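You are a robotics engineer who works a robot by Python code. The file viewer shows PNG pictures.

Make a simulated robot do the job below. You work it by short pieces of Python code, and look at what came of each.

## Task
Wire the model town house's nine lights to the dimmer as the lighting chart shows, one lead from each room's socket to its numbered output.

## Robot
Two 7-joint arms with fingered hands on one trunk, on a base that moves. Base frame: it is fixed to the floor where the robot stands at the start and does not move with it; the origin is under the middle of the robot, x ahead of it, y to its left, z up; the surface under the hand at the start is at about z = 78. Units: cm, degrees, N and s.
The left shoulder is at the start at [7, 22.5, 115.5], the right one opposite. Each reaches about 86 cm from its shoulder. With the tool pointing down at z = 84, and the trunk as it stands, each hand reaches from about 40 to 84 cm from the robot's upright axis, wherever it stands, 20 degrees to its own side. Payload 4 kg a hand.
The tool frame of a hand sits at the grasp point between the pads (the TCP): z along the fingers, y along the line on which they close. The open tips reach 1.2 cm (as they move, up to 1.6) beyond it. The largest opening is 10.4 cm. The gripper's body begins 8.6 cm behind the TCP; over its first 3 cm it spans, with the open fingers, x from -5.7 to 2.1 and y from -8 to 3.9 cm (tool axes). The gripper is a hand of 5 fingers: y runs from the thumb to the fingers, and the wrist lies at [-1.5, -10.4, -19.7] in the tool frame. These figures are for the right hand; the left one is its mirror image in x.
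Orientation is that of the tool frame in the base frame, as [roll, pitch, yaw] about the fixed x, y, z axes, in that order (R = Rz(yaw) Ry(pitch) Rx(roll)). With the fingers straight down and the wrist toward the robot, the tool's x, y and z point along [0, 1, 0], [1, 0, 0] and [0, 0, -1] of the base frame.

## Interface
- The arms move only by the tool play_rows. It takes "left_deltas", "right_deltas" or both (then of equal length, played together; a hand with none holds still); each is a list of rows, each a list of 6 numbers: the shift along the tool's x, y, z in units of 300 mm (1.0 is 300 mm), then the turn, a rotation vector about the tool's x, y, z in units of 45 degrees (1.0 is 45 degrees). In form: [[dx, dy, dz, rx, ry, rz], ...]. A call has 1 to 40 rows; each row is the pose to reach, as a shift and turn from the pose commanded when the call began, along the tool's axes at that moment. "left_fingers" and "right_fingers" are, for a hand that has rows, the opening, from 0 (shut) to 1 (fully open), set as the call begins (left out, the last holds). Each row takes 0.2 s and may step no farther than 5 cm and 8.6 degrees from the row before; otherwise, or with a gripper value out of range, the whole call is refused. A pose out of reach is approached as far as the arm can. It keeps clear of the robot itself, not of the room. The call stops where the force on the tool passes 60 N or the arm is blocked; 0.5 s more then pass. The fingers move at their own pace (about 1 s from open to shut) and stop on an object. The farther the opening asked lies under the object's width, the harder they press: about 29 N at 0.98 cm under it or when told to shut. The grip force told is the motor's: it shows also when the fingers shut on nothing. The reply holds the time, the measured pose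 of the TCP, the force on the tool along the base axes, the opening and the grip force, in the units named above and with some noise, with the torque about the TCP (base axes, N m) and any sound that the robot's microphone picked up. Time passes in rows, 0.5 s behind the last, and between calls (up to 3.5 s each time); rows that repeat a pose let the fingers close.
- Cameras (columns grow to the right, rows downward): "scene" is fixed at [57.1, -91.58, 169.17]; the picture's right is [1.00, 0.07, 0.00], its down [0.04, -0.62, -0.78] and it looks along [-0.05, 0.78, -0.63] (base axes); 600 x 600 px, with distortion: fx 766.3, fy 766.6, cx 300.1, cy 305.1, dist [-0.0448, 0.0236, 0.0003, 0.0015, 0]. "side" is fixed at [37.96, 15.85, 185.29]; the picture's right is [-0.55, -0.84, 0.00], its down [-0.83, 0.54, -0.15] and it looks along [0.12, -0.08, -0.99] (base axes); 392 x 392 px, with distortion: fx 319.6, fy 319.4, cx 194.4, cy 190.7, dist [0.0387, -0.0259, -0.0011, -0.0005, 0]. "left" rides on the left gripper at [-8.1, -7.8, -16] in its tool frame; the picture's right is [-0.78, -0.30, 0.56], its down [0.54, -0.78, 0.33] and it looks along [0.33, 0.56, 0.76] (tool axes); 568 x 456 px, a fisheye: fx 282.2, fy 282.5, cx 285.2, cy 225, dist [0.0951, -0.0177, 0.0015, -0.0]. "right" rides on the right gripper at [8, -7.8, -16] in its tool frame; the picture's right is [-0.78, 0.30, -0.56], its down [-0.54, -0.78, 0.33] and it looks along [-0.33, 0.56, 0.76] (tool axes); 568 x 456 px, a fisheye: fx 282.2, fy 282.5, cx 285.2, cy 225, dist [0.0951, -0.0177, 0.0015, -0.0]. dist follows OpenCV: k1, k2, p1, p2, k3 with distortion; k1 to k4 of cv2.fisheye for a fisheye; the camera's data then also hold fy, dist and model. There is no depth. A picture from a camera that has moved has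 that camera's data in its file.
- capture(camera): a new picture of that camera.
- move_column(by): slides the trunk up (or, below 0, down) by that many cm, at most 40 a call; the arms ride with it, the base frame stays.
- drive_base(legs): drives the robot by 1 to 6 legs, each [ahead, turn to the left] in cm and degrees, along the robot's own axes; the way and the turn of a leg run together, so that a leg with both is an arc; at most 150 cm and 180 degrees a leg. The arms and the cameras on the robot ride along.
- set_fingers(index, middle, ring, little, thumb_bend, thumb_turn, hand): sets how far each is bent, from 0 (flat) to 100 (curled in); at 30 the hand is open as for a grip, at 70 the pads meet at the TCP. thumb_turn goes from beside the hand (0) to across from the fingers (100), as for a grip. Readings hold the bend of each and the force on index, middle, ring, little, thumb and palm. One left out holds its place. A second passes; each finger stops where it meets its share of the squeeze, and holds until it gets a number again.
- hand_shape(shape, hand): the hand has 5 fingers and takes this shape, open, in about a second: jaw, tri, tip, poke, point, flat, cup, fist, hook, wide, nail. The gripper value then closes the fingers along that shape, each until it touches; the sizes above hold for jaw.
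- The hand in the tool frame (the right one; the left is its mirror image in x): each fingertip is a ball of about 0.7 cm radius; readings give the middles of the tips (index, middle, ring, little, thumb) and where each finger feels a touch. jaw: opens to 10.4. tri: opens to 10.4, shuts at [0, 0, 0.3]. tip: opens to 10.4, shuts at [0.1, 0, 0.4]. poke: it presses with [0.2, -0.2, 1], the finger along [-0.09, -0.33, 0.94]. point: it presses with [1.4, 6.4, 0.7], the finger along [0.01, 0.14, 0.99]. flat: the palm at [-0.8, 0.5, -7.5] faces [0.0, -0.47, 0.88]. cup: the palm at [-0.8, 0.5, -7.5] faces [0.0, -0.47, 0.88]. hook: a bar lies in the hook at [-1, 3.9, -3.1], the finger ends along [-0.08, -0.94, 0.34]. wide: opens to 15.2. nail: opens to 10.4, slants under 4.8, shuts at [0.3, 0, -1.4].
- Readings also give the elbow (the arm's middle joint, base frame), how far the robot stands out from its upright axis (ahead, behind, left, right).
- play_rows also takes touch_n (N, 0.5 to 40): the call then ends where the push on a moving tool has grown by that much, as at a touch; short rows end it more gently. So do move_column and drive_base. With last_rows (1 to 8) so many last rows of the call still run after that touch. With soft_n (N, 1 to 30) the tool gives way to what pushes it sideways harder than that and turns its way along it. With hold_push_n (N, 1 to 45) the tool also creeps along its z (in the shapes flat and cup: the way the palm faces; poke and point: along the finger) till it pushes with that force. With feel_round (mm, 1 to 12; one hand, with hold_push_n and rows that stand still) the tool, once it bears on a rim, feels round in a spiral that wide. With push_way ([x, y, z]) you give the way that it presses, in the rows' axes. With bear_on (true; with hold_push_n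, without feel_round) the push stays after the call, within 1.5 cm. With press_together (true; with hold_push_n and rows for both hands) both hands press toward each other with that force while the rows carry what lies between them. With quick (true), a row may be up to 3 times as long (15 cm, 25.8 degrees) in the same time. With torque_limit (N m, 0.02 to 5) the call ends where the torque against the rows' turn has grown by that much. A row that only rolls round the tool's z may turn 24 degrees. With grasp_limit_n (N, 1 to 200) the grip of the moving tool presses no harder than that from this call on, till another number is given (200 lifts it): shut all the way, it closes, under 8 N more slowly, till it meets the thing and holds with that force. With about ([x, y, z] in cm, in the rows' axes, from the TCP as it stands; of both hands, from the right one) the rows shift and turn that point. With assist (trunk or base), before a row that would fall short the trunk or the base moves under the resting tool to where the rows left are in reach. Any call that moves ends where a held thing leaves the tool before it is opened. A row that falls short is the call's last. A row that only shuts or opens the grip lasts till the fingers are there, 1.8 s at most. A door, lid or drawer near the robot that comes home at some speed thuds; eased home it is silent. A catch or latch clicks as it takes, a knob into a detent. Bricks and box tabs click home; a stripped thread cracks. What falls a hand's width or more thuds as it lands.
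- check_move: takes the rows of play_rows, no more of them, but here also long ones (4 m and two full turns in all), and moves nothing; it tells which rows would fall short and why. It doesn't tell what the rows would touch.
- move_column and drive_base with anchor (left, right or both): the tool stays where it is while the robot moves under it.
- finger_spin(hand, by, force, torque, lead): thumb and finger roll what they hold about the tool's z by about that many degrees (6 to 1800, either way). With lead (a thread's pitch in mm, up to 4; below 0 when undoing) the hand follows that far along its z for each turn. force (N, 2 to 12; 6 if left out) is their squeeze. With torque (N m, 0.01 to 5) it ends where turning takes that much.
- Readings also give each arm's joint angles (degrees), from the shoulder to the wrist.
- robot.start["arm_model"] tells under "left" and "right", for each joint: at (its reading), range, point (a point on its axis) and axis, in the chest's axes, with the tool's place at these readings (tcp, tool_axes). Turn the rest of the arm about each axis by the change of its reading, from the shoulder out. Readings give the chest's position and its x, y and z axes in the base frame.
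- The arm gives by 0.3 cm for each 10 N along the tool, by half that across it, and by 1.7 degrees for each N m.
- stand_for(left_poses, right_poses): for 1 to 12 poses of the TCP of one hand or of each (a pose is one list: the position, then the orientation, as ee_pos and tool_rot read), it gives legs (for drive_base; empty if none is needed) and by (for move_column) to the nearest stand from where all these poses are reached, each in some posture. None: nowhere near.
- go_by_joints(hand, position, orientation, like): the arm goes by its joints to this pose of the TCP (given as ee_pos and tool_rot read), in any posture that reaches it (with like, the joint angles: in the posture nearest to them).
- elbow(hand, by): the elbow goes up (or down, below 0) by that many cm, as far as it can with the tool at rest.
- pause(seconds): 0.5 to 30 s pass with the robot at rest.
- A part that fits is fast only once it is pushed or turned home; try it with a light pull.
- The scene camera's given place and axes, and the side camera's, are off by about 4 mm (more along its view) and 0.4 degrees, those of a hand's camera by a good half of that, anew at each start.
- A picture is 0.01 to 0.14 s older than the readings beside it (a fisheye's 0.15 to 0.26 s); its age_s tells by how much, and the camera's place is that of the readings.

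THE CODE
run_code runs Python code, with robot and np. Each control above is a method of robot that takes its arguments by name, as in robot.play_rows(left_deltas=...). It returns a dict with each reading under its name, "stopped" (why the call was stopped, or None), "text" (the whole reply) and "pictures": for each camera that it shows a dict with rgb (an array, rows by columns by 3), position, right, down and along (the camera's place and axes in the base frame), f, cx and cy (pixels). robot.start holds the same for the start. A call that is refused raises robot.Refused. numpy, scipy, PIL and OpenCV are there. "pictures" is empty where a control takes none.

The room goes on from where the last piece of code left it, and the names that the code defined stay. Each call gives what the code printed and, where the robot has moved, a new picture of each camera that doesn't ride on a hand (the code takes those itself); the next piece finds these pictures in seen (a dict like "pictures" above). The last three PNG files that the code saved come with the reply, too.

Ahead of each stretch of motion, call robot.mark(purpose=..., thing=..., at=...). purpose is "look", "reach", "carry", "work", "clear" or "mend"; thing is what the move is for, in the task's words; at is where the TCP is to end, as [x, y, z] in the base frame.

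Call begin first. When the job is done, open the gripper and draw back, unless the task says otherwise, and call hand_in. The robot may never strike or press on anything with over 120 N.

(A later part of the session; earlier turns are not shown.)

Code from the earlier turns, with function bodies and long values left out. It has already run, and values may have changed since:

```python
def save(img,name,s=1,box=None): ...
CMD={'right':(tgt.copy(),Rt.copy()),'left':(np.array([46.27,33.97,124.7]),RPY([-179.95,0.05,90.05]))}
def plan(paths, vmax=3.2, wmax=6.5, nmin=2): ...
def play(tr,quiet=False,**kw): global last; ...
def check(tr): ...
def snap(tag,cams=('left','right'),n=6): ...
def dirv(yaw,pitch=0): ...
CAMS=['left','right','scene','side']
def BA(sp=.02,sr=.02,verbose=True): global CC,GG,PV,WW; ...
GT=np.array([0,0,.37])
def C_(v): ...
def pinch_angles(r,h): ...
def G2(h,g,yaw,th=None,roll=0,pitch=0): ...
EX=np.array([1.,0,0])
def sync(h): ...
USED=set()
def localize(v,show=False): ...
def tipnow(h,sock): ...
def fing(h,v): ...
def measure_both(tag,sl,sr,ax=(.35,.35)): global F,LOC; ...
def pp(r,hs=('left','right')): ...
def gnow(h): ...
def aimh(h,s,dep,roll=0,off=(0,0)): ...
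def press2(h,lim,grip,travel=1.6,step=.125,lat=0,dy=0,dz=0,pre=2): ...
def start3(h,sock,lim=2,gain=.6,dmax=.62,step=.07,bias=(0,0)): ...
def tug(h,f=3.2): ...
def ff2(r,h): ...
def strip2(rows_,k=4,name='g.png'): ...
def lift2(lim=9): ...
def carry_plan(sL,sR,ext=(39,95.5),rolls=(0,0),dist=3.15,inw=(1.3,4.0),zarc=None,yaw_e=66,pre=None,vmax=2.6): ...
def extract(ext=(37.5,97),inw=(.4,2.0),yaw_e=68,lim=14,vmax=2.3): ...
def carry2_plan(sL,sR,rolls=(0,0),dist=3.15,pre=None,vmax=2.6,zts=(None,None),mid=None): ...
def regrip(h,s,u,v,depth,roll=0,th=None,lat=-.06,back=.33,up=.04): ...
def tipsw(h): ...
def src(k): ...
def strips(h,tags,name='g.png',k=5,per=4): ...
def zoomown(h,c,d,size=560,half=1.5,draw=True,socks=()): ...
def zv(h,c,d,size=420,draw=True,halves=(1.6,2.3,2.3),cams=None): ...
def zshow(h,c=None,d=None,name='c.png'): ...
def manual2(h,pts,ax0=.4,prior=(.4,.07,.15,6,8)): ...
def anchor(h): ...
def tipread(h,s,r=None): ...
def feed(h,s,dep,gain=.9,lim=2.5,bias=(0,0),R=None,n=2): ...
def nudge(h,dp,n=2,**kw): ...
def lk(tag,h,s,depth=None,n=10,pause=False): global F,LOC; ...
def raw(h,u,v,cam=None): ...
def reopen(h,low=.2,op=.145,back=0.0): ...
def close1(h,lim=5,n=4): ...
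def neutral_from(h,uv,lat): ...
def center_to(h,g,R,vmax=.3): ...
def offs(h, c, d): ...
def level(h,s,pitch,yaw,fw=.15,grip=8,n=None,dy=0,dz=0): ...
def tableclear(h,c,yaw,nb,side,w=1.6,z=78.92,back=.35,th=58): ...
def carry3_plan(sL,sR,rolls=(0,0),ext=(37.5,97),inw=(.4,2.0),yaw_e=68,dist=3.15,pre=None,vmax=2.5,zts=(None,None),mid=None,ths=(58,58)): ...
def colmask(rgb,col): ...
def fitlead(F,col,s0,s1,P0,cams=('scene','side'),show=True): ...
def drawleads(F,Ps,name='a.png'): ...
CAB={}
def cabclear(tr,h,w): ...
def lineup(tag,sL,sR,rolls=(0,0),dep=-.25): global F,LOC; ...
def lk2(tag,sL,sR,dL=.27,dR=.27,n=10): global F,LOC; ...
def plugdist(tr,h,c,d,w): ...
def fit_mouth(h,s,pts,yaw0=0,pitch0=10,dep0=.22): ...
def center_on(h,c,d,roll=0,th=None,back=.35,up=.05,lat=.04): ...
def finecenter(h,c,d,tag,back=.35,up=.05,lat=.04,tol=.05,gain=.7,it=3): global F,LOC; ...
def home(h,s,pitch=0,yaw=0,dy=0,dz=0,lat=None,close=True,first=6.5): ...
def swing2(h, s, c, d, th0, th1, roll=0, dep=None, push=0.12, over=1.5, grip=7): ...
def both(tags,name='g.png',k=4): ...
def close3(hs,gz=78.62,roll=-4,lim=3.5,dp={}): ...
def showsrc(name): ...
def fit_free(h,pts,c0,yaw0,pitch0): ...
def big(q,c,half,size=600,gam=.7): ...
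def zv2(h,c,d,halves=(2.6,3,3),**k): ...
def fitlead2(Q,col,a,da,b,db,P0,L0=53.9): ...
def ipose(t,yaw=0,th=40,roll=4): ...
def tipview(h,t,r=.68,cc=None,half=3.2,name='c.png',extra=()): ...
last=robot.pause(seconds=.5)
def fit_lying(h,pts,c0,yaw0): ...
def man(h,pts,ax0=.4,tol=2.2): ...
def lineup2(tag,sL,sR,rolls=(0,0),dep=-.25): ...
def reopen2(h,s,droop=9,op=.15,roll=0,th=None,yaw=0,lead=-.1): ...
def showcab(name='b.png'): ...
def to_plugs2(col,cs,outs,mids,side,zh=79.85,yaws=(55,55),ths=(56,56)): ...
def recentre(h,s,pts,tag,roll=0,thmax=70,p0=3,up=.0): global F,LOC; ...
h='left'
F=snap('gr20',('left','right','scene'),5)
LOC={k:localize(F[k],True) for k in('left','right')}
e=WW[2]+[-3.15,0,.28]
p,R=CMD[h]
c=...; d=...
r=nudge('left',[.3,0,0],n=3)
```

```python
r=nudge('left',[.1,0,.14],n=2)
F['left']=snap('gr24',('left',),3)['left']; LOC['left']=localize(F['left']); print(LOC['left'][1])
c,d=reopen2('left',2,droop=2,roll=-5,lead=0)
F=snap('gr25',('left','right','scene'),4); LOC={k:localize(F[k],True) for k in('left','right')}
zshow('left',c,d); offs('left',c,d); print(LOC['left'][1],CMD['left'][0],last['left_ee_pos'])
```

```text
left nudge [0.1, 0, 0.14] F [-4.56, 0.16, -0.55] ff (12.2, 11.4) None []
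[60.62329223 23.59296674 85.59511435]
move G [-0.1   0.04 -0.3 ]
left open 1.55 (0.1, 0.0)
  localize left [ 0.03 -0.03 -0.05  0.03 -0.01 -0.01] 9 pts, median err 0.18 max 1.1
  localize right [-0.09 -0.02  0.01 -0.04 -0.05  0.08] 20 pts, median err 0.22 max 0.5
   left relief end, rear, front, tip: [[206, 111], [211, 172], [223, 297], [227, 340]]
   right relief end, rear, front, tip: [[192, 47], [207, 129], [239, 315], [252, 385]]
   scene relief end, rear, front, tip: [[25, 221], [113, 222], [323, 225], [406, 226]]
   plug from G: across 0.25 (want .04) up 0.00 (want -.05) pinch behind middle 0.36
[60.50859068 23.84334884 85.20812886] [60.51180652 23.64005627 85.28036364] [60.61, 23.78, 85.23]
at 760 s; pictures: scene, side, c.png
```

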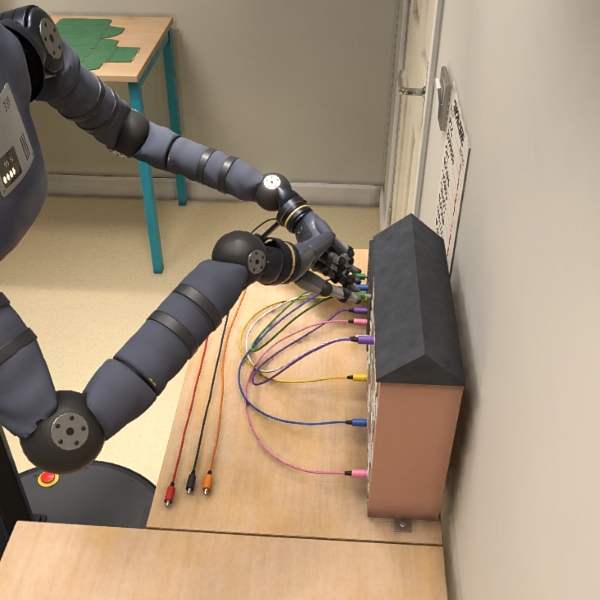

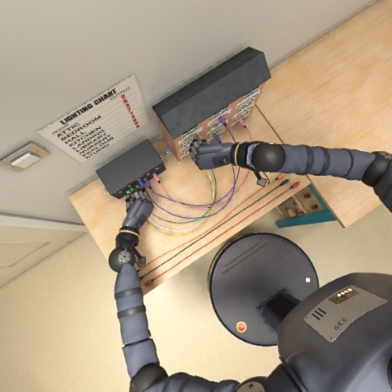

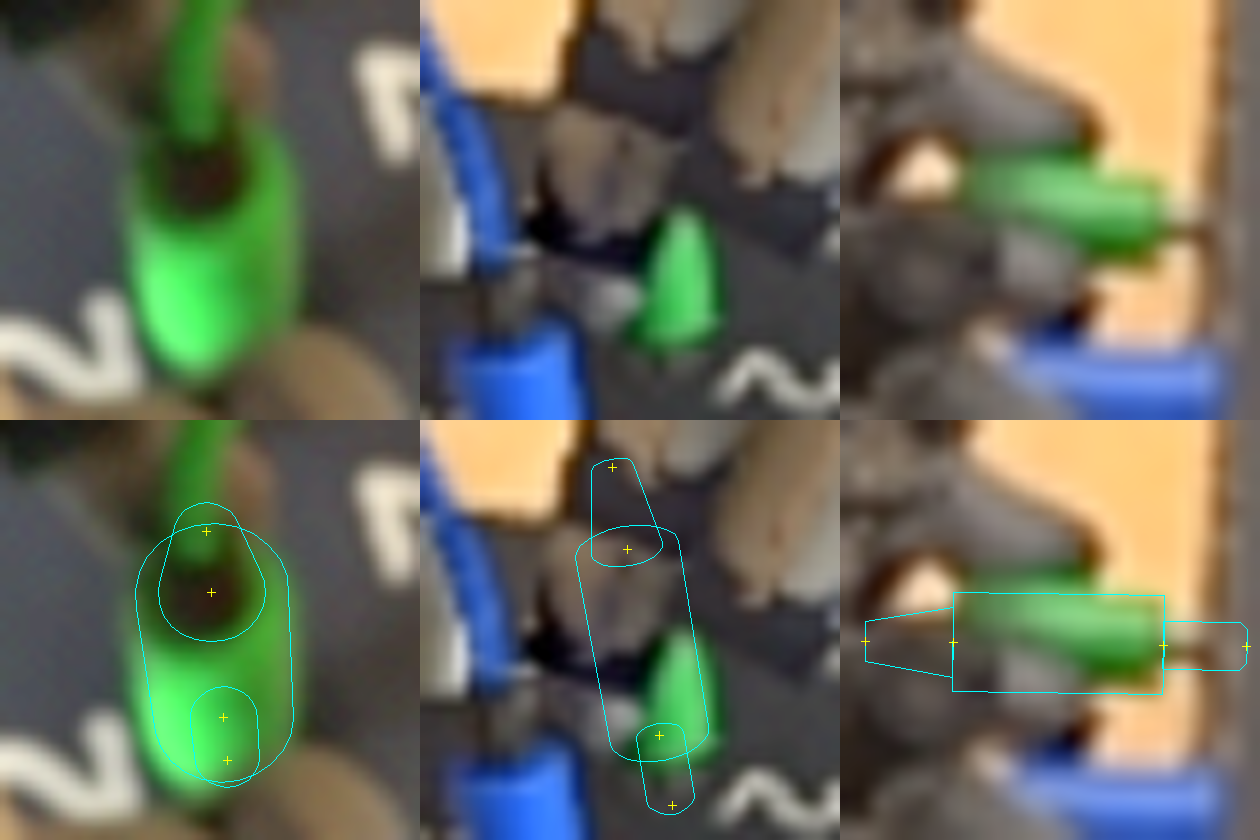

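```python
c,d=fit_mouth('left',2,[('left',-1.2,203,175,4),('left',-2.2,195,115,10),('scene',1.2,323,217,5),('scene',-1.2,113,203,8)],0,1,.27)
e=offs('left',c,d)
def trim(h,c,d,tag,up=.05,lat=.04,back=.35,gain=.8):
    global F,LOC
    q,pt,Rt=LOC[h]; u=np.cross(d,Rt[:,1]); u*=np.sign(u[2]); e=(c-d*back+u*up-Rt[:,1]*lat)-(pt+Rt@GT)
    p,R=CMD[h]; play({h:[(p+e*gain,R)]*4},quiet=True)
    F[h]=snap(tag,(h,),5)[h]; LOC[h]=localize(F[h]); print('trim',(e*gain).round(2),'tool',LOC[h][1].round(2),'cmd',CMD[h][0].round(2),'reading',last[h+'_ee_pos']); return upof(h,c,d)
def upof(h,c,d):
    e=offs(h,c,d); Rt=LOC[h][2]; u=np.cross(d,Rt[:,1]); u*=np.sign(u[2]); return e@u,e@Rt[:,1]
robot.mark(purpose='reach',thing='the green plug in the mouth of output 2',at=list(c))
u_,a_=trim('left',c,d,'gr26')
if -.14<u_<.04 and abs(a_-.04)<.17:
    close1('left',lim=4)
    F=snap('gr27',('left','right','scene'),4); LOC={k:localize(F[k]) for k in('left','right')}; upof('left',c,d); print(LOC['left'][1],last['left_ee_pos'],pinch_angles(last,'left'))
zshow('left',c,d)
```

```text
res [-0.   0.  -0.1  0.1  0.  -0.4 -0.   0.5 -0.  -0.  -0.1 -0.1 -0.2] c [61.17 23.59 85.1 ] yaw,pitch -0.3 0.6 depth 0.26 rear-axis [ 0.01 -0.04]
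   plug from G: across 0.24 (want .04) up 0.05 (want -.05) pinch behind middle 0.35
trim [-0.   -0.16  0.1 ] tool [60.54 23.64 85.3 ] cmd [60.51 23.48 85.38] reading [60.62, 23.65, 85.34]
   plug from G: across 0.04 (want .04) up -0.02 (want -.05) pinch behind middle 0.31
left closed (5.0, 4.6) [-0.02, -0.11, 0.0]
   plug from G: across 0.02 (want .04) up -0.07 (want -.05) pinch behind middle 0.31
[60.54700794 23.63420758 85.34507535] [60.63, 23.63, 85.34] [-1, -10]
   left relief end, rear, front, tip: [[200, 108], [209, 167], [225, 288], [231, 329]]
   right relief end, rear, front, tip: [[200, 46], [212, 128], [239, 314], [250, 385]]
   scene relief end, rear, front, tip: [[41, 213], [128, 217], [339, 224], [422, 227]]
at 763 s; pictures: scene, side, c.png
```

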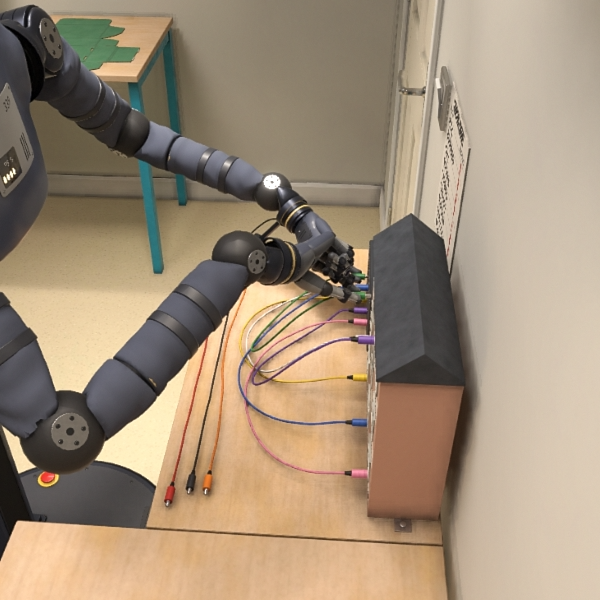

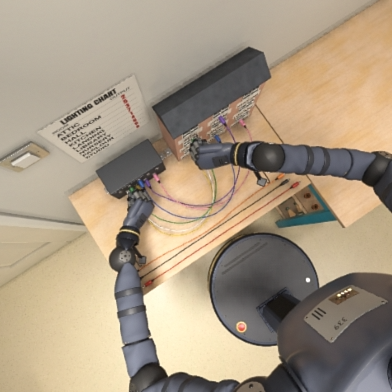

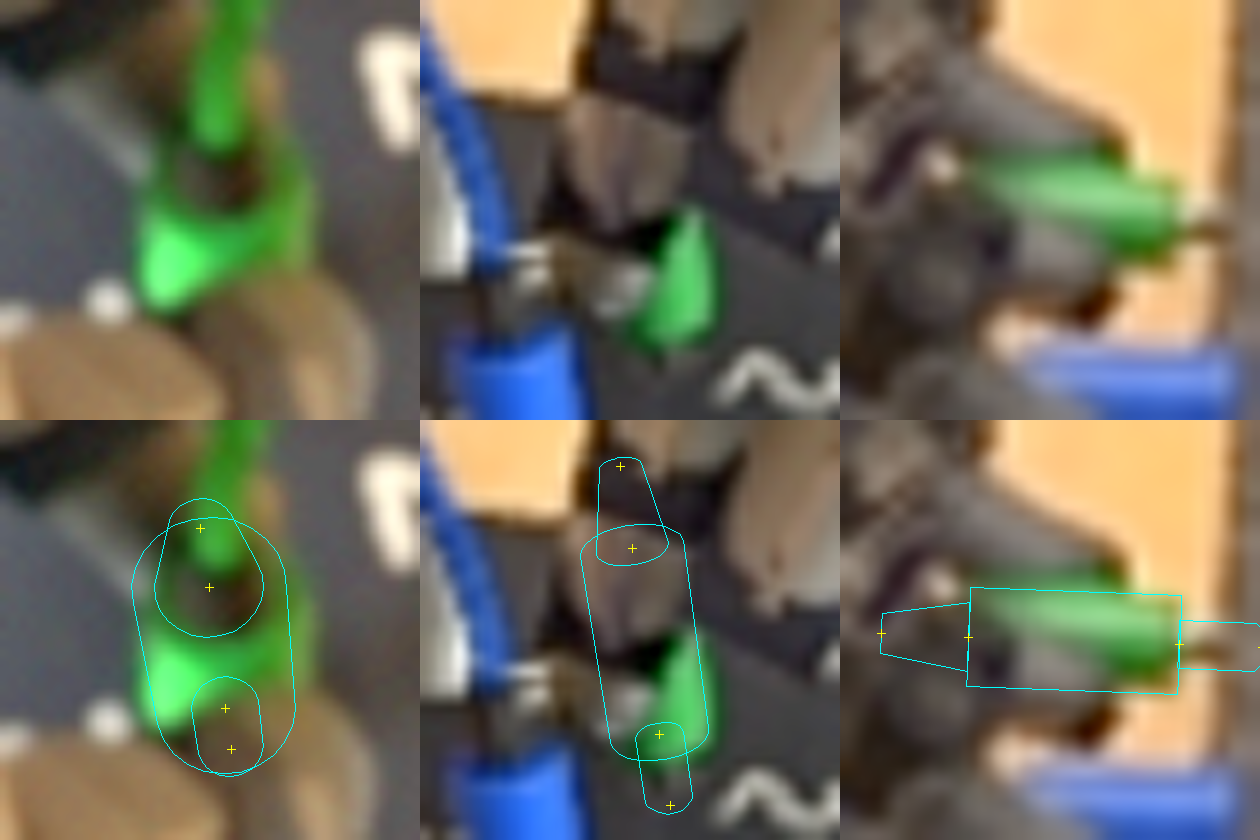

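```python
ok=home('left',2,pitch=0,yaw=0,dz=-.03,dy=-.04,close=False); print(ok)
lk('gr28','left',2,.95,n=6)
```

```text
left press: moved [ 0.15  0.03 -0.17] F [-2.5, -0.6, -1.0] g 13.4 ff 13.2 13.3 ang [-12, 2] tips [-0.15, 1.01, 0.4] [0.05, -1.03, 0.23] ['stopped in row 8 (left hand): the force on the tool changed by as much']
left press: moved [ 0.22 -0.02  0.02] F [-6.4, 0.0, 0.4] g 21.3 ff 23.0 23.2 ang [9, -11] tips [-0.15, 1.01, 0.4] [-0.09, -0.99, 0.34] ['stopped in row 10 (left hand): the force on the tool changed by as muc']
False
left rigid tip [ 0.61 -0.11 -0.2 ] tool [60.84 23.55 85.25] reading [60.97, 23.63, 85.2] cmd [61.26 23.64 85.19]
   left relief end, rear, front, tip: [[205, 115], [215, 172], [236, 291], [243, 331]]
   right relief end, rear, front, tip: [[196, 50], [207, 129], [232, 311], [242, 379]]
   scene relief end, rear, front, tip: [[36, 213], [124, 217], [334, 225], [417, 229]]
at 768 s; pictures: scene, side, c.png
```

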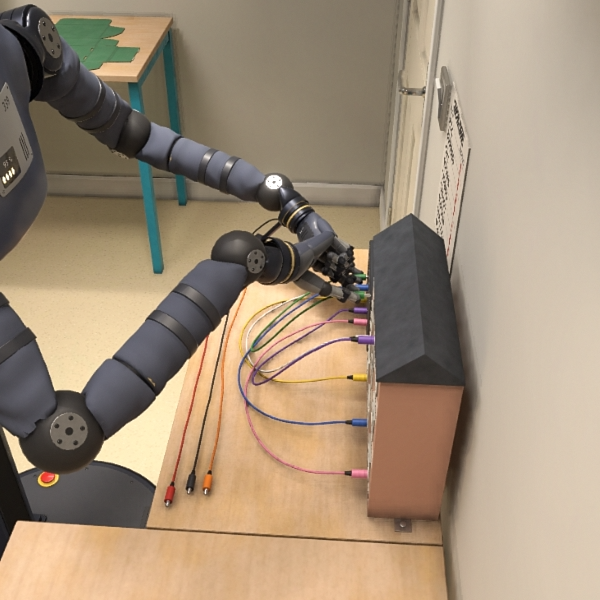

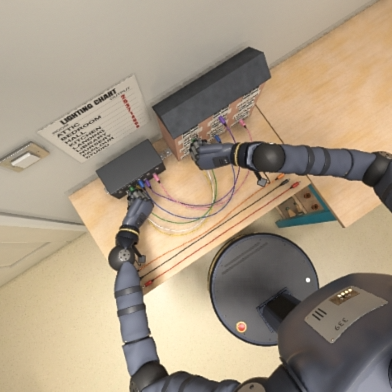

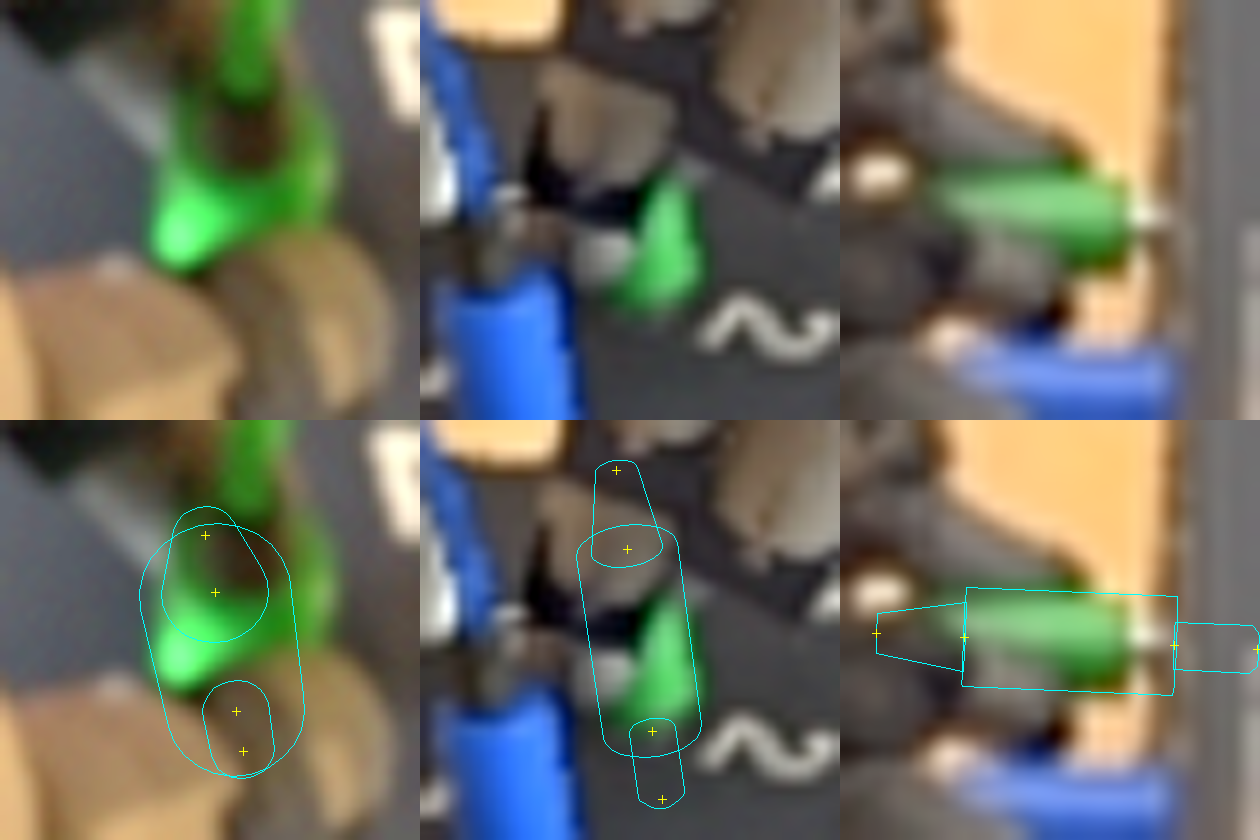

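```python
c,d=fit_mouth('left',2,[('left',-1.2,248,138,4),('left',-2.2,247,80,10),('scene',1.2,290,221,4),('right',1.2,236,283,8)],0,3,.45)
u_,a_=upof('left',c,d); print(last['left_wrist_force'],ff2(last,'left'))
if -.2<u_<.1:
    dz=(WW[2][2]-(c-d*.3)[2]); dy=(WW[2][1]-(c-d*.3)[1]); print(dy,dz)
    p,R=CMD['left']; CMD['left']=(p-[.0,0,0],R)
    r=press2('left',14,22,1.4,.125,lat=.08,dy=dy,dz=dz+.05,pre=2)
    if 'snap' in r['text']:
        tug('left'); USED.add(2); play({'left':[(CMD['left'][0]+[.15,0,0],CMD['left'][1])]*2},quiet=True,**fing('left',.165))
    else: play({'left':[CMD['left']]},quiet=True,grasp_limit_n=5)
    lk('gr29','left',2,.95,n=6)
```

```text
res [-0.2  0.1  0.4 -0.3  0.4 -0.4 -0.3 -0.9 -0.   0.1  0.1 -0.3 -0.2] c [61.37 23.58 84.96] yaw,pitch -0.5 5.1 depth 0.46 rear-axis [ 0.01 -0.28]
   plug from G: across -0.06 (want .04) up -0.12 (want -.05) pinch behind middle 0.20
[-5.9, -0.7, 0.5] (10.3, 9.7)
-0.0034918757473043627 0.1962991033557273
left press: moved [0.46 0.07 0.34] F [-7.4, 0.5, 1.3] g 22.1 ff 23.3 24.3 ang [-4, 4] tips [-0.2, 1.03, 0.51] [0.07, -0.95, 0.36] ['heard: snap', 'stopped in row 13 (left hand): the force on the tool changed by as muc']
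left tug: force [4.13, 0.23, -0.09] pos [61.23, 23.62, 85.33]
left rigid tip [ 0.83 -0.15  0.  ] tool [61.07 23.5  85.45] reading [61.01, 23.44, 85.45] cmd [61.06 23.58 85.54]
   left relief end, rear, front, tip: [[203, 112], [212, 170], [231, 290], [238, 330]]
   right relief end, rear, front, tip: [[198, 47], [209, 126], [235, 308], [244, 376]]
   scene relief end, rear, front, tip: [[36, 213], [124, 217], [334, 225], [417, 229]]
at 774 s; pictures: scene, side, c.png
```

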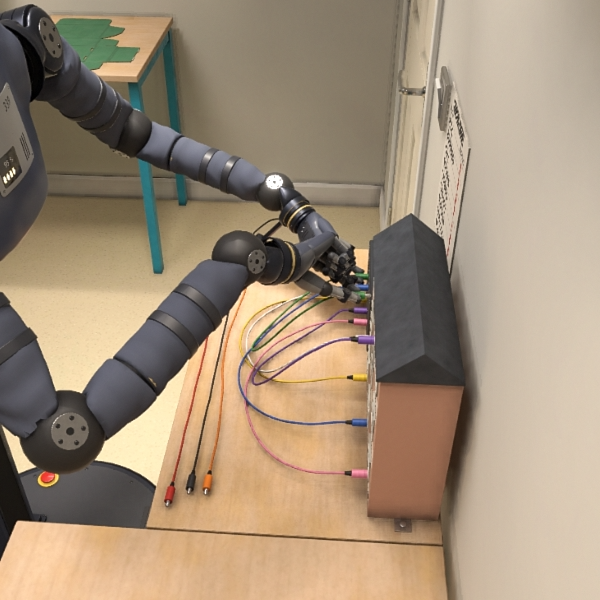

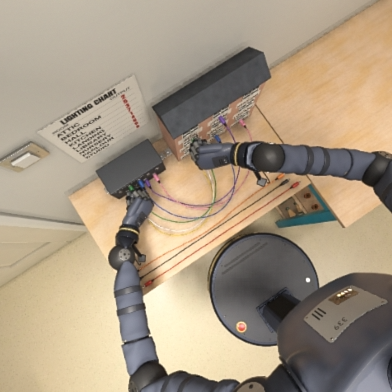

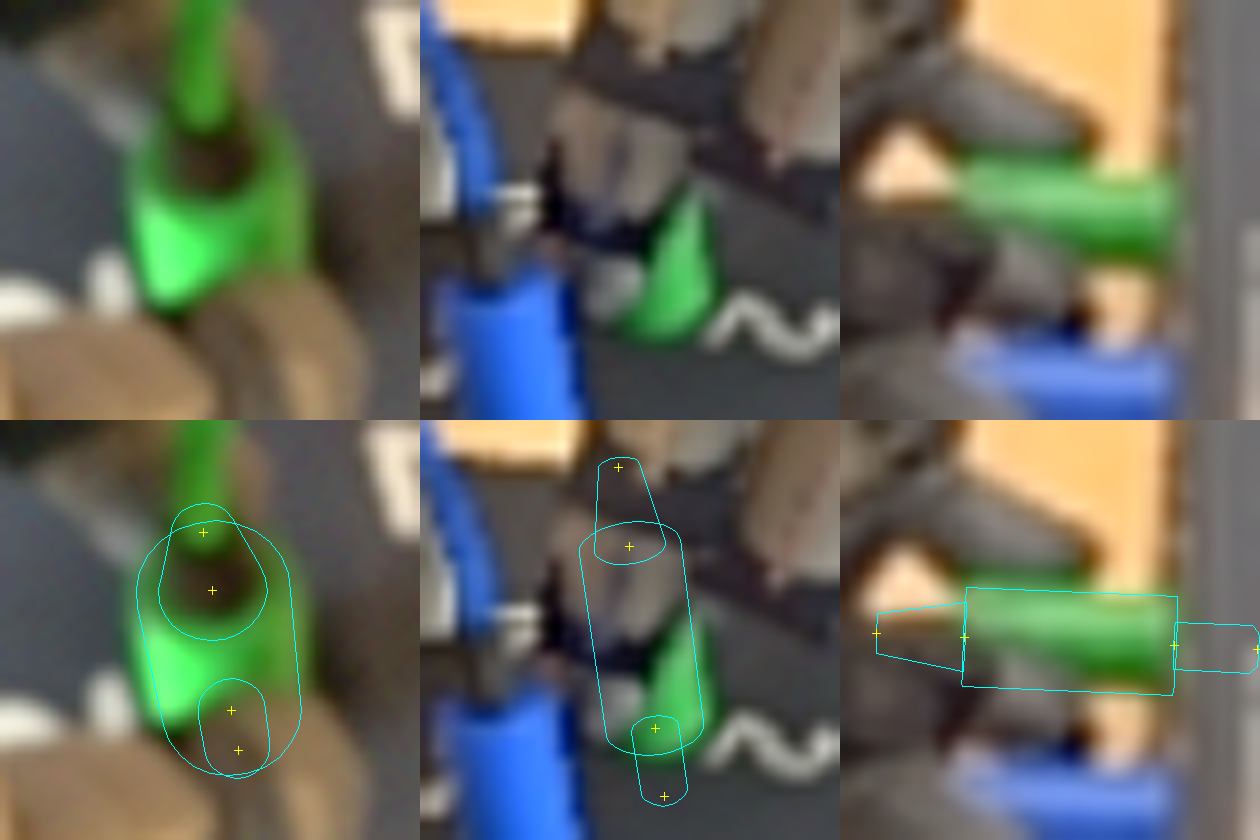

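```python
print(tipnow('right','ATTIC'),LOC['right'][1],CMD['right'][0],ff2(last,'right')); zshow('right')
```

```text
[-0.47  0.1   0.09] [59.84316645  0.6983116  98.671409  ] [60.06731034  0.59098927 98.57900679] (3.9, 3.9)
   right relief end, rear, front, tip: [[205, 109], [210, 170], [222, 295], [226, 338]]
   left relief end, rear, front, tip: [[134, 47], [174, 127], [268, 310], [303, 379]]
   scene relief end, rear, front, tip: [[29, 208], [116, 212], [325, 222], [408, 226]]
at 774 s; pictures: c.png
```

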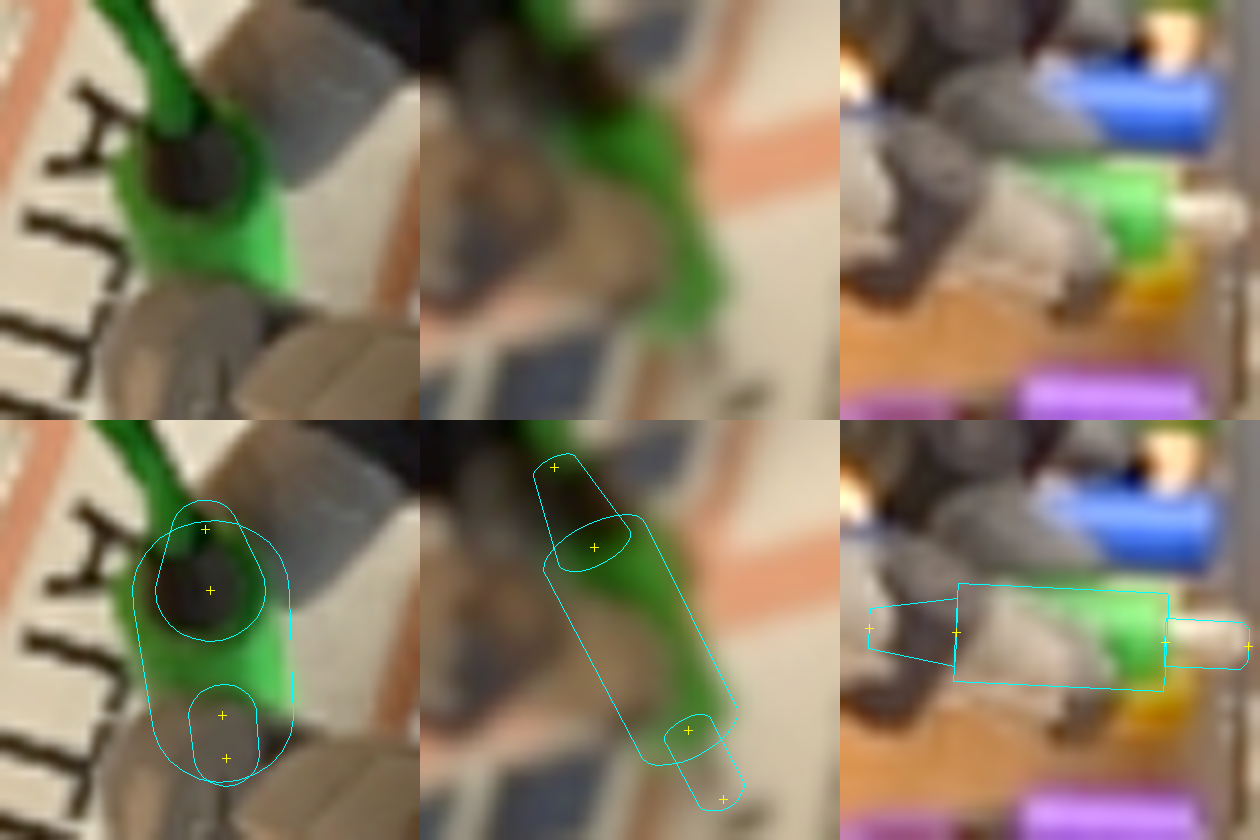

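```python
c,d=man('right',[('right',-1.2,192,170,4),('right',-2.2,178,112,7),('left',-1.2,190,128,14),('left',1.2,262,310,14),('scene',1.2,328,213,5),('scene',2.15,408,215,5)],.3); print(tipnow('right','ATTIC')); offs('right',c,d)
sync('right')
robot.mark(purpose='carry',thing='the green lead\'s plug to the attic socket',at=list(aimh('right','ATTIC',-.25)[0]))
lineup2('gr30',None,'ATTIC',(0,0))
```

```text
right x [-0.01  0.04 -0.05  2.17  7.34] sd [0.04 0.05 0.04 2.01 1.64] res [ 0.3  0.2 -0.2 -0.3 -0.3 -0.3  0.2  0.2 -0.3  0.5  0.3 -0.2 -0.   0.4 -0.3  0.4  0.9] 
   c [60.4   0.73 98.2 ] yaw,pitch [1.  3.7] tip [62.55  0.77 98.34]
[-0.46  0.14  0.19]
   plug from G: across 0.03 (want .04) up -0.27 (want -.05) pinch behind middle 0.24
right move [ 0.24 -0.09 -0.01] turn 3.9
right tip [-0.23 -0.04  0.08] tool [60.1   0.58 98.74] cmd [60.08  0.61 98.66] reading [60.13, 0.54, 98.63] (4.0, 4.0)
   right relief end, rear, front, tip: [[186, 110], [202, 171], [237, 295], [248, 338]]
   left relief end, rear, front, tip: [[134, 53], [174, 133], [266, 314], [301, 382]]
   scene relief end, rear, front, tip: [[36, 217], [124, 221], [333, 231], [416, 235]]
at 775 s; pictures: scene, side, c.png
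```

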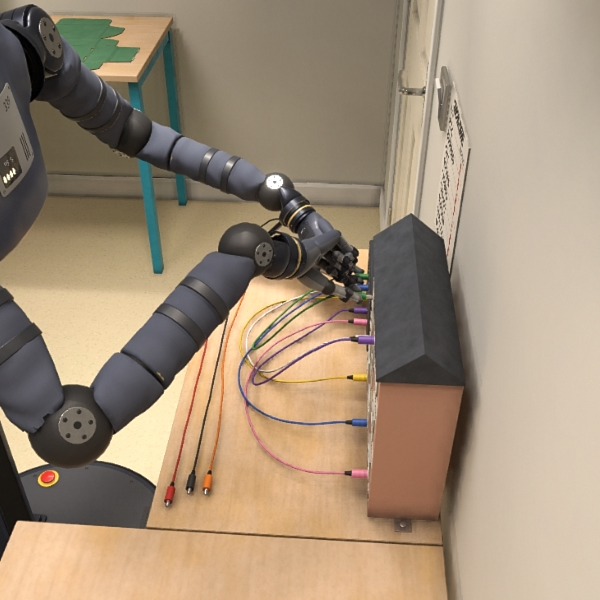

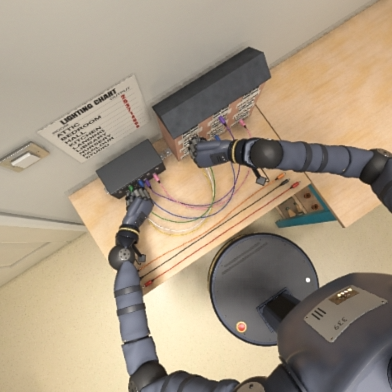

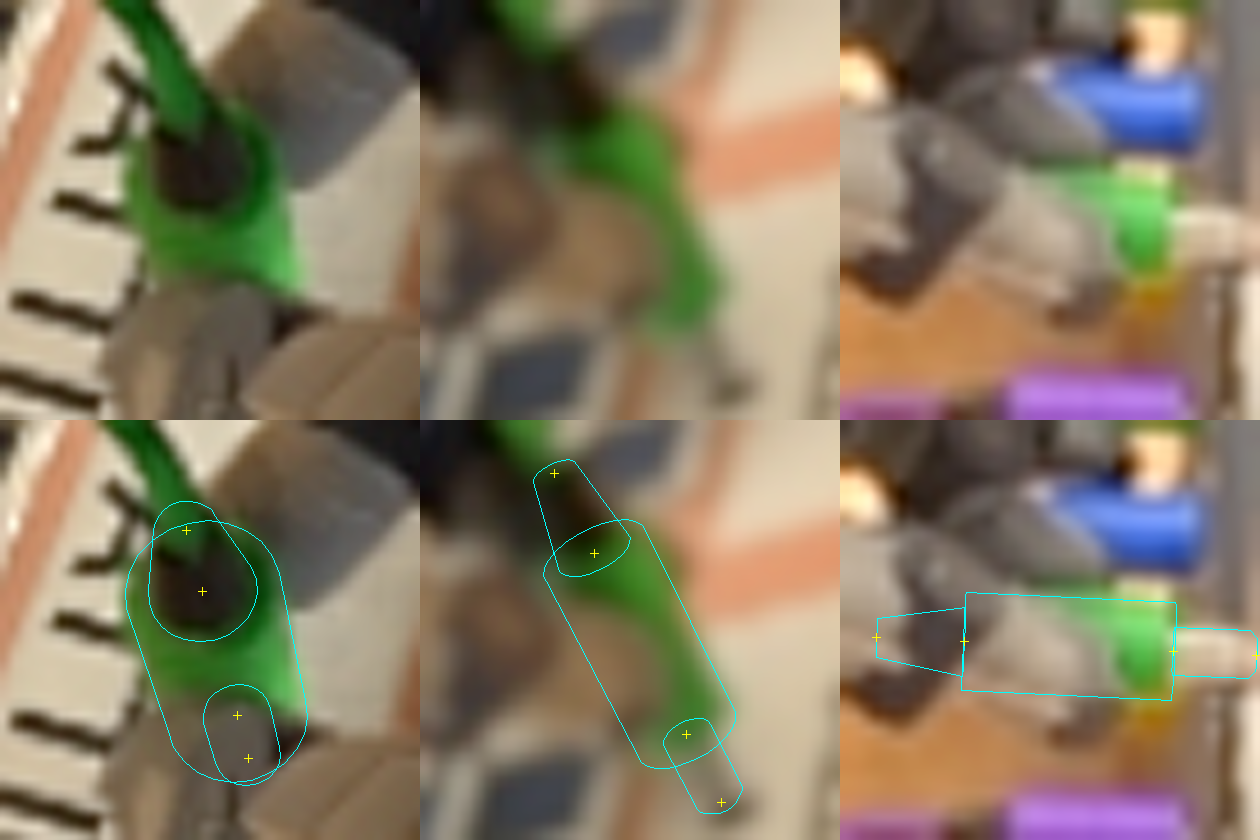

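```python
robot.mark(purpose='work',thing='start the green plug into the attic socket',at=list(CMD['right'][0]+[.6,0,0]))
start3('right','ATTIC',lim=3.0,gain=.7,dmax=.72,step=.08)
lk('gr31','right','ATTIC',.27,n=5)
```

```text
right start: row depth 0.64 depth by reading 0.2 moved [0.43 0.   0.04] F [0.5, 0.3, 0.5] ff 6.2 6.5 tips [0.14, 0.97, 0.32] [-0.14, -0.96, 0.34] : the force on the tool changed by as much as
right rigid tip [ 0.36 -0.01 -0.01] tool [60.7   0.61 98.65] reading [60.56, 0.54, 98.67] cmd [60.55  0.64 98.6 ]
   right relief end, rear, front, tip: [[185, 105], [202, 166], [237, 290], [249, 333]]
   left relief end, rear, front, tip: [[138, 46], [177, 124], [268, 303], [303, 370]]
   scene relief end, rear, front, tip: [[27, 210], [115, 214], [324, 223], [407, 227]]
at 778 s; pictures: scene, side, c.png
```

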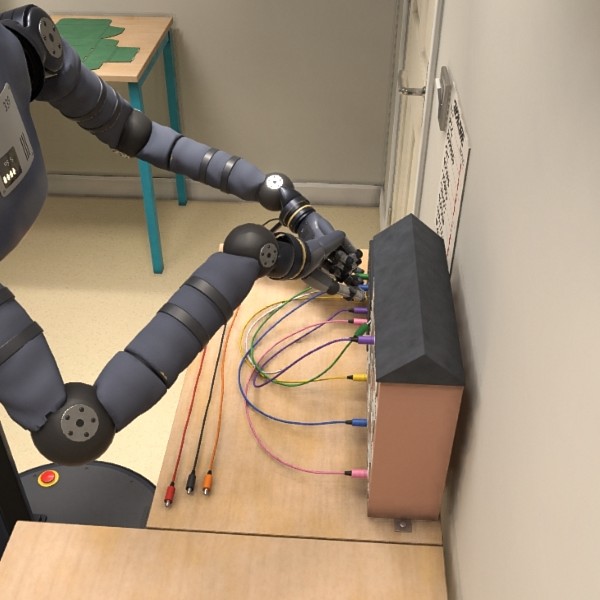

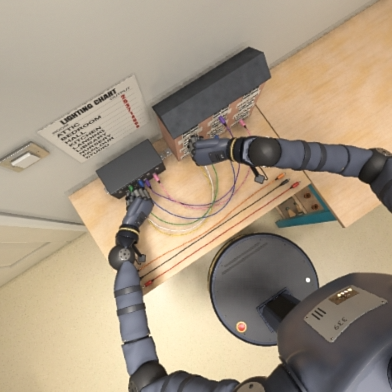

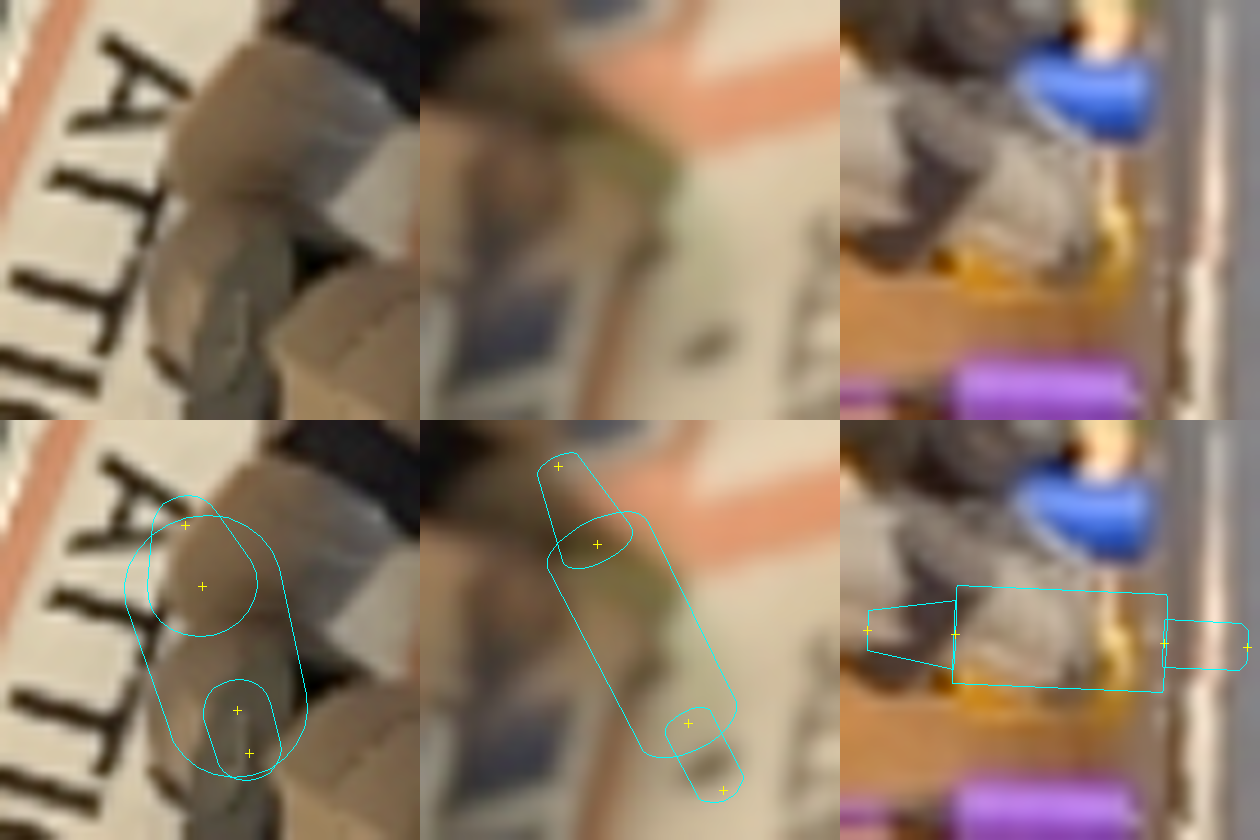

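```python
F=snap('gr32',CAMS,8); LOC={k:localize(F[k]) for k in('left','right')}
cc=[60.5,1,90]
save(np.vstack([np.hstack([big(LOC['left'][0],cc,8),big(LOC['right'][0],cc,7)]),np.hstack([big(C_(F['scene']),cc,8),big(C_(F['side']),cc,9)])]),'a.png')
save(np.hstack([F['left']['rgb'],F['right']['rgb']]),'b.png')
```

```text
at 778 s; pictures: a.png, b.png
```

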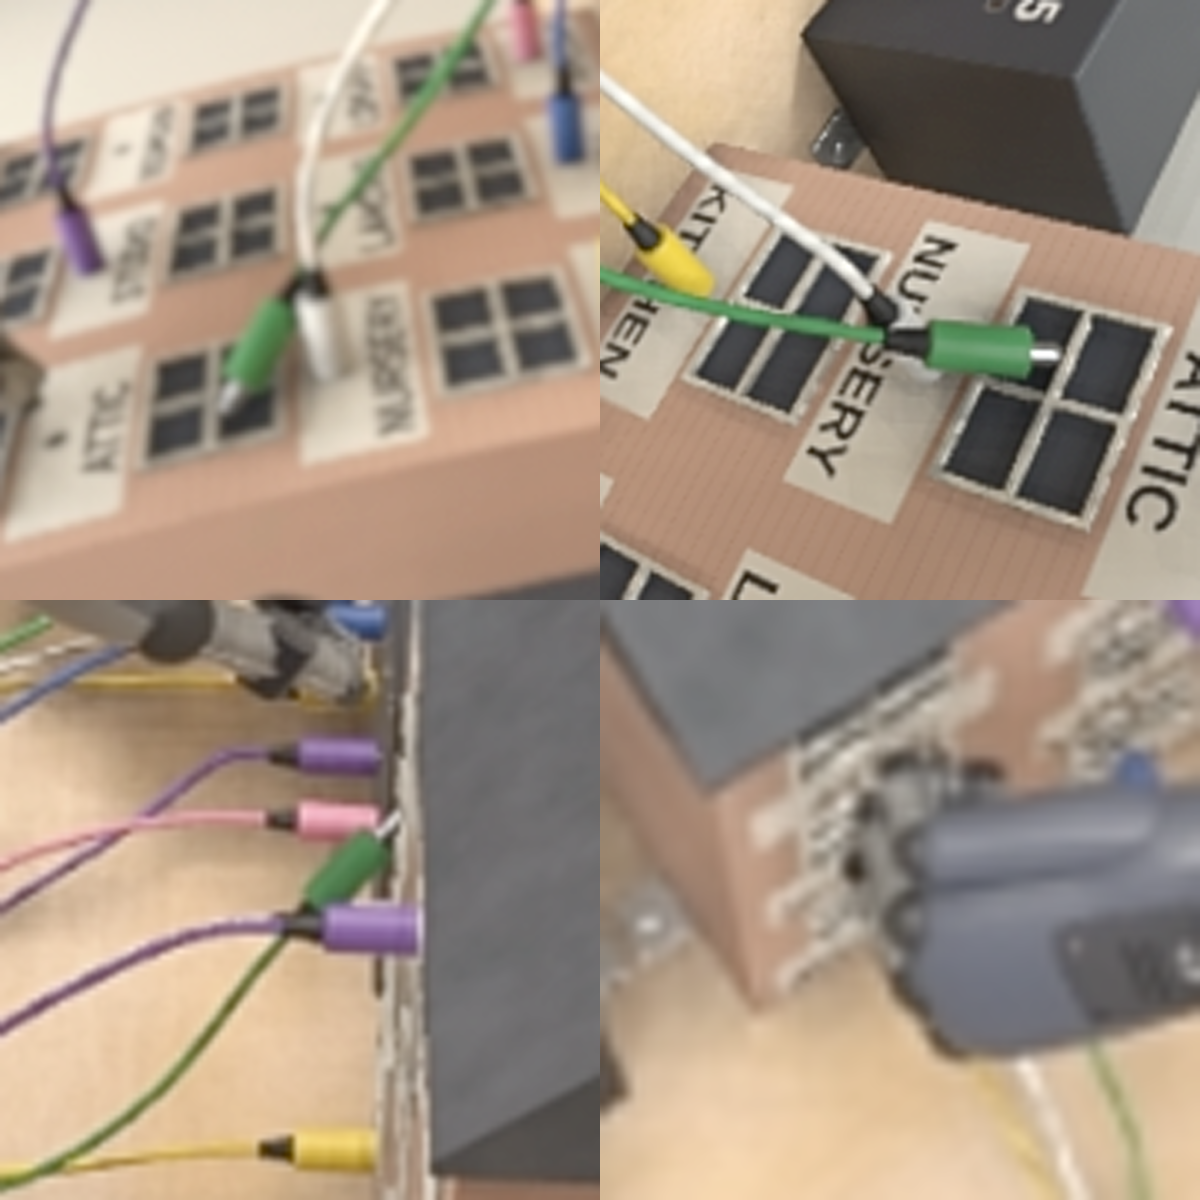

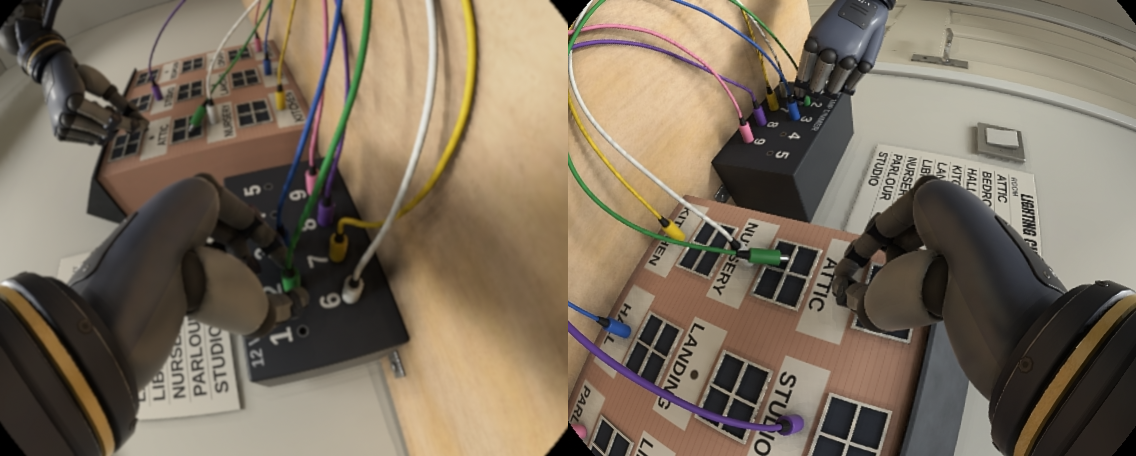

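```python
c0=np.array([61.5,.6,92.]); d0=dirv(0,45)
save(np.vstack([zv('right',c0,d0,draw=False,halves=(2.6,3,3)),zv('right',c0,d0,halves=(2.6,3,3))]),'c.png')
```

```text
right relief end, rear, front, tip: [[85, 130], [156, 174], [320, 274], [382, 311]]
   left relief end, rear, front, tip: [[295, 102], [261, 155], [183, 279], [154, 326]]
   scene relief end, rear, front, tip: [[110, 297], [160, 263], [280, 180], [329, 147]]
at 778 s; pictures: c.png
```

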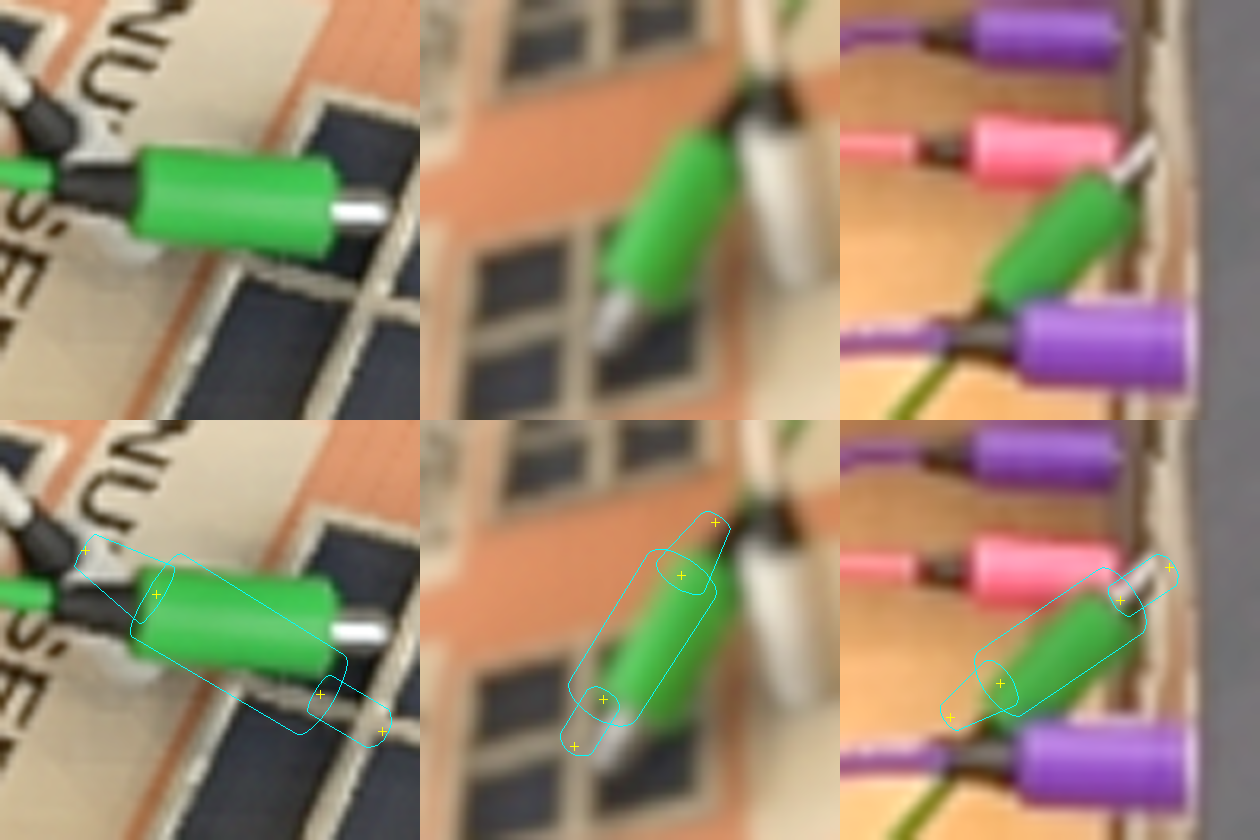

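```python
cG,dG=fit_free('right',[('right',-2.2,55,182,4),('right',-1.2,138,192,3),('right',1.2,332,208,3),('right',2.15,402,213,8),('left',-1.2,290,145,8),('left',1.2,212,290,8),('left',2.1,183,345,8),('scene',-1.2,168,297,7),('scene',1.2,273,185,5),('scene',2.1,315,140,7)],c0,20,48)
save(np.vstack([zv('right',cG,dG,draw=False,halves=(2.6,3,3)),zv('right',cG,dG,halves=(2.6,3,3))]),'c.png')
Q=[C_(F['scene']),C_(F['side']),LOC['right'][0]]
for col,s0,s1 in(('purple','STUDIO',8),('white','NURSERY',6),('blue','HALL',3)):
    CAB[col]=fitlead2(Q[:2],col,WW[s0]+[-3.4,0,0],EX*1.,WW[s1]+[-3.4,0,0],EX*1.,CAB[col][11:80:11].copy())
CAB['green']=fitlead2(Q[:2],'green',cG-dG*2.2,dG,WW[2]+[-3.4,0,0],EX*1.,[[55.5,-1.3,85],[49.5,-1,81.5],[43.5,2.5,80],[40.5,9,79.5],[41.5,15.5,79.5],[46,20.5,80.5],[53,23,83]])
print(CAB['green'][:45:4].round(1).tolist()); print(CAB['purple'][:45:4].round(1).tolist())
showcab()
```

```text
res [-0.2  0.1 -0.8 -0.1 -3.9  1.  -1.6  0.6 -1.1  1.  -1.   1.4 -0.9  1.4  0.3 -1.9  0.7 -4.5  0.2 -3.3  0.1  0.3 -0.3  0.7 -0.3] c [61.57  0.88 91.69] yaw,pitch 34.2 41.5 tip [62.9   1.79 93.12]
   right relief end, rear, front, tip: [[61, 202], [142, 211], [327, 230], [395, 237]]
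   left relief end, rear, front, tip: [[289, 83], [256, 145], [179, 293], [149, 351]]
   scene relief end, rear, front, tip: [[126, 336], [170, 286], [276, 165], [318, 117]]
purple length 54.7
white length 54.5
blue length 54.5
green length 54.6
[[60.2, -0.0, 90.2], [58.8, -1.0, 88.5], [57.4, -1.7, 86.6], [55.8, -2.2, 84.8], [54.0, -2.3, 83.2], [52.0, -2.0, 81.8], [49.9, -1.3, 80.7], [47.9, -0.0, 80.1], [46.1, 1.6, 79.7], [44.6, 3.6, 79.5], [43.5, 5.8, 79.4], [42.9, 8.1, 79.2]]
[[59.6, -9.4, 98.1], [57.2, -9.6, 97.7], [55.0, -9.9, 96.6], [53.0, -10.0, 95.1], [51.5, -9.6, 93.3], [50.1, -9.0, 91.3], [48.9, -8.2, 89.3], [47.8, -7.3, 87.3], [46.7, -6.2, 85.4], [45.7, -4.8, 83.7], [44.9, -3.2, 82.0], [44.4, -1.2, 80.7]]
at 778 s; pictures: c.png, b.png
```

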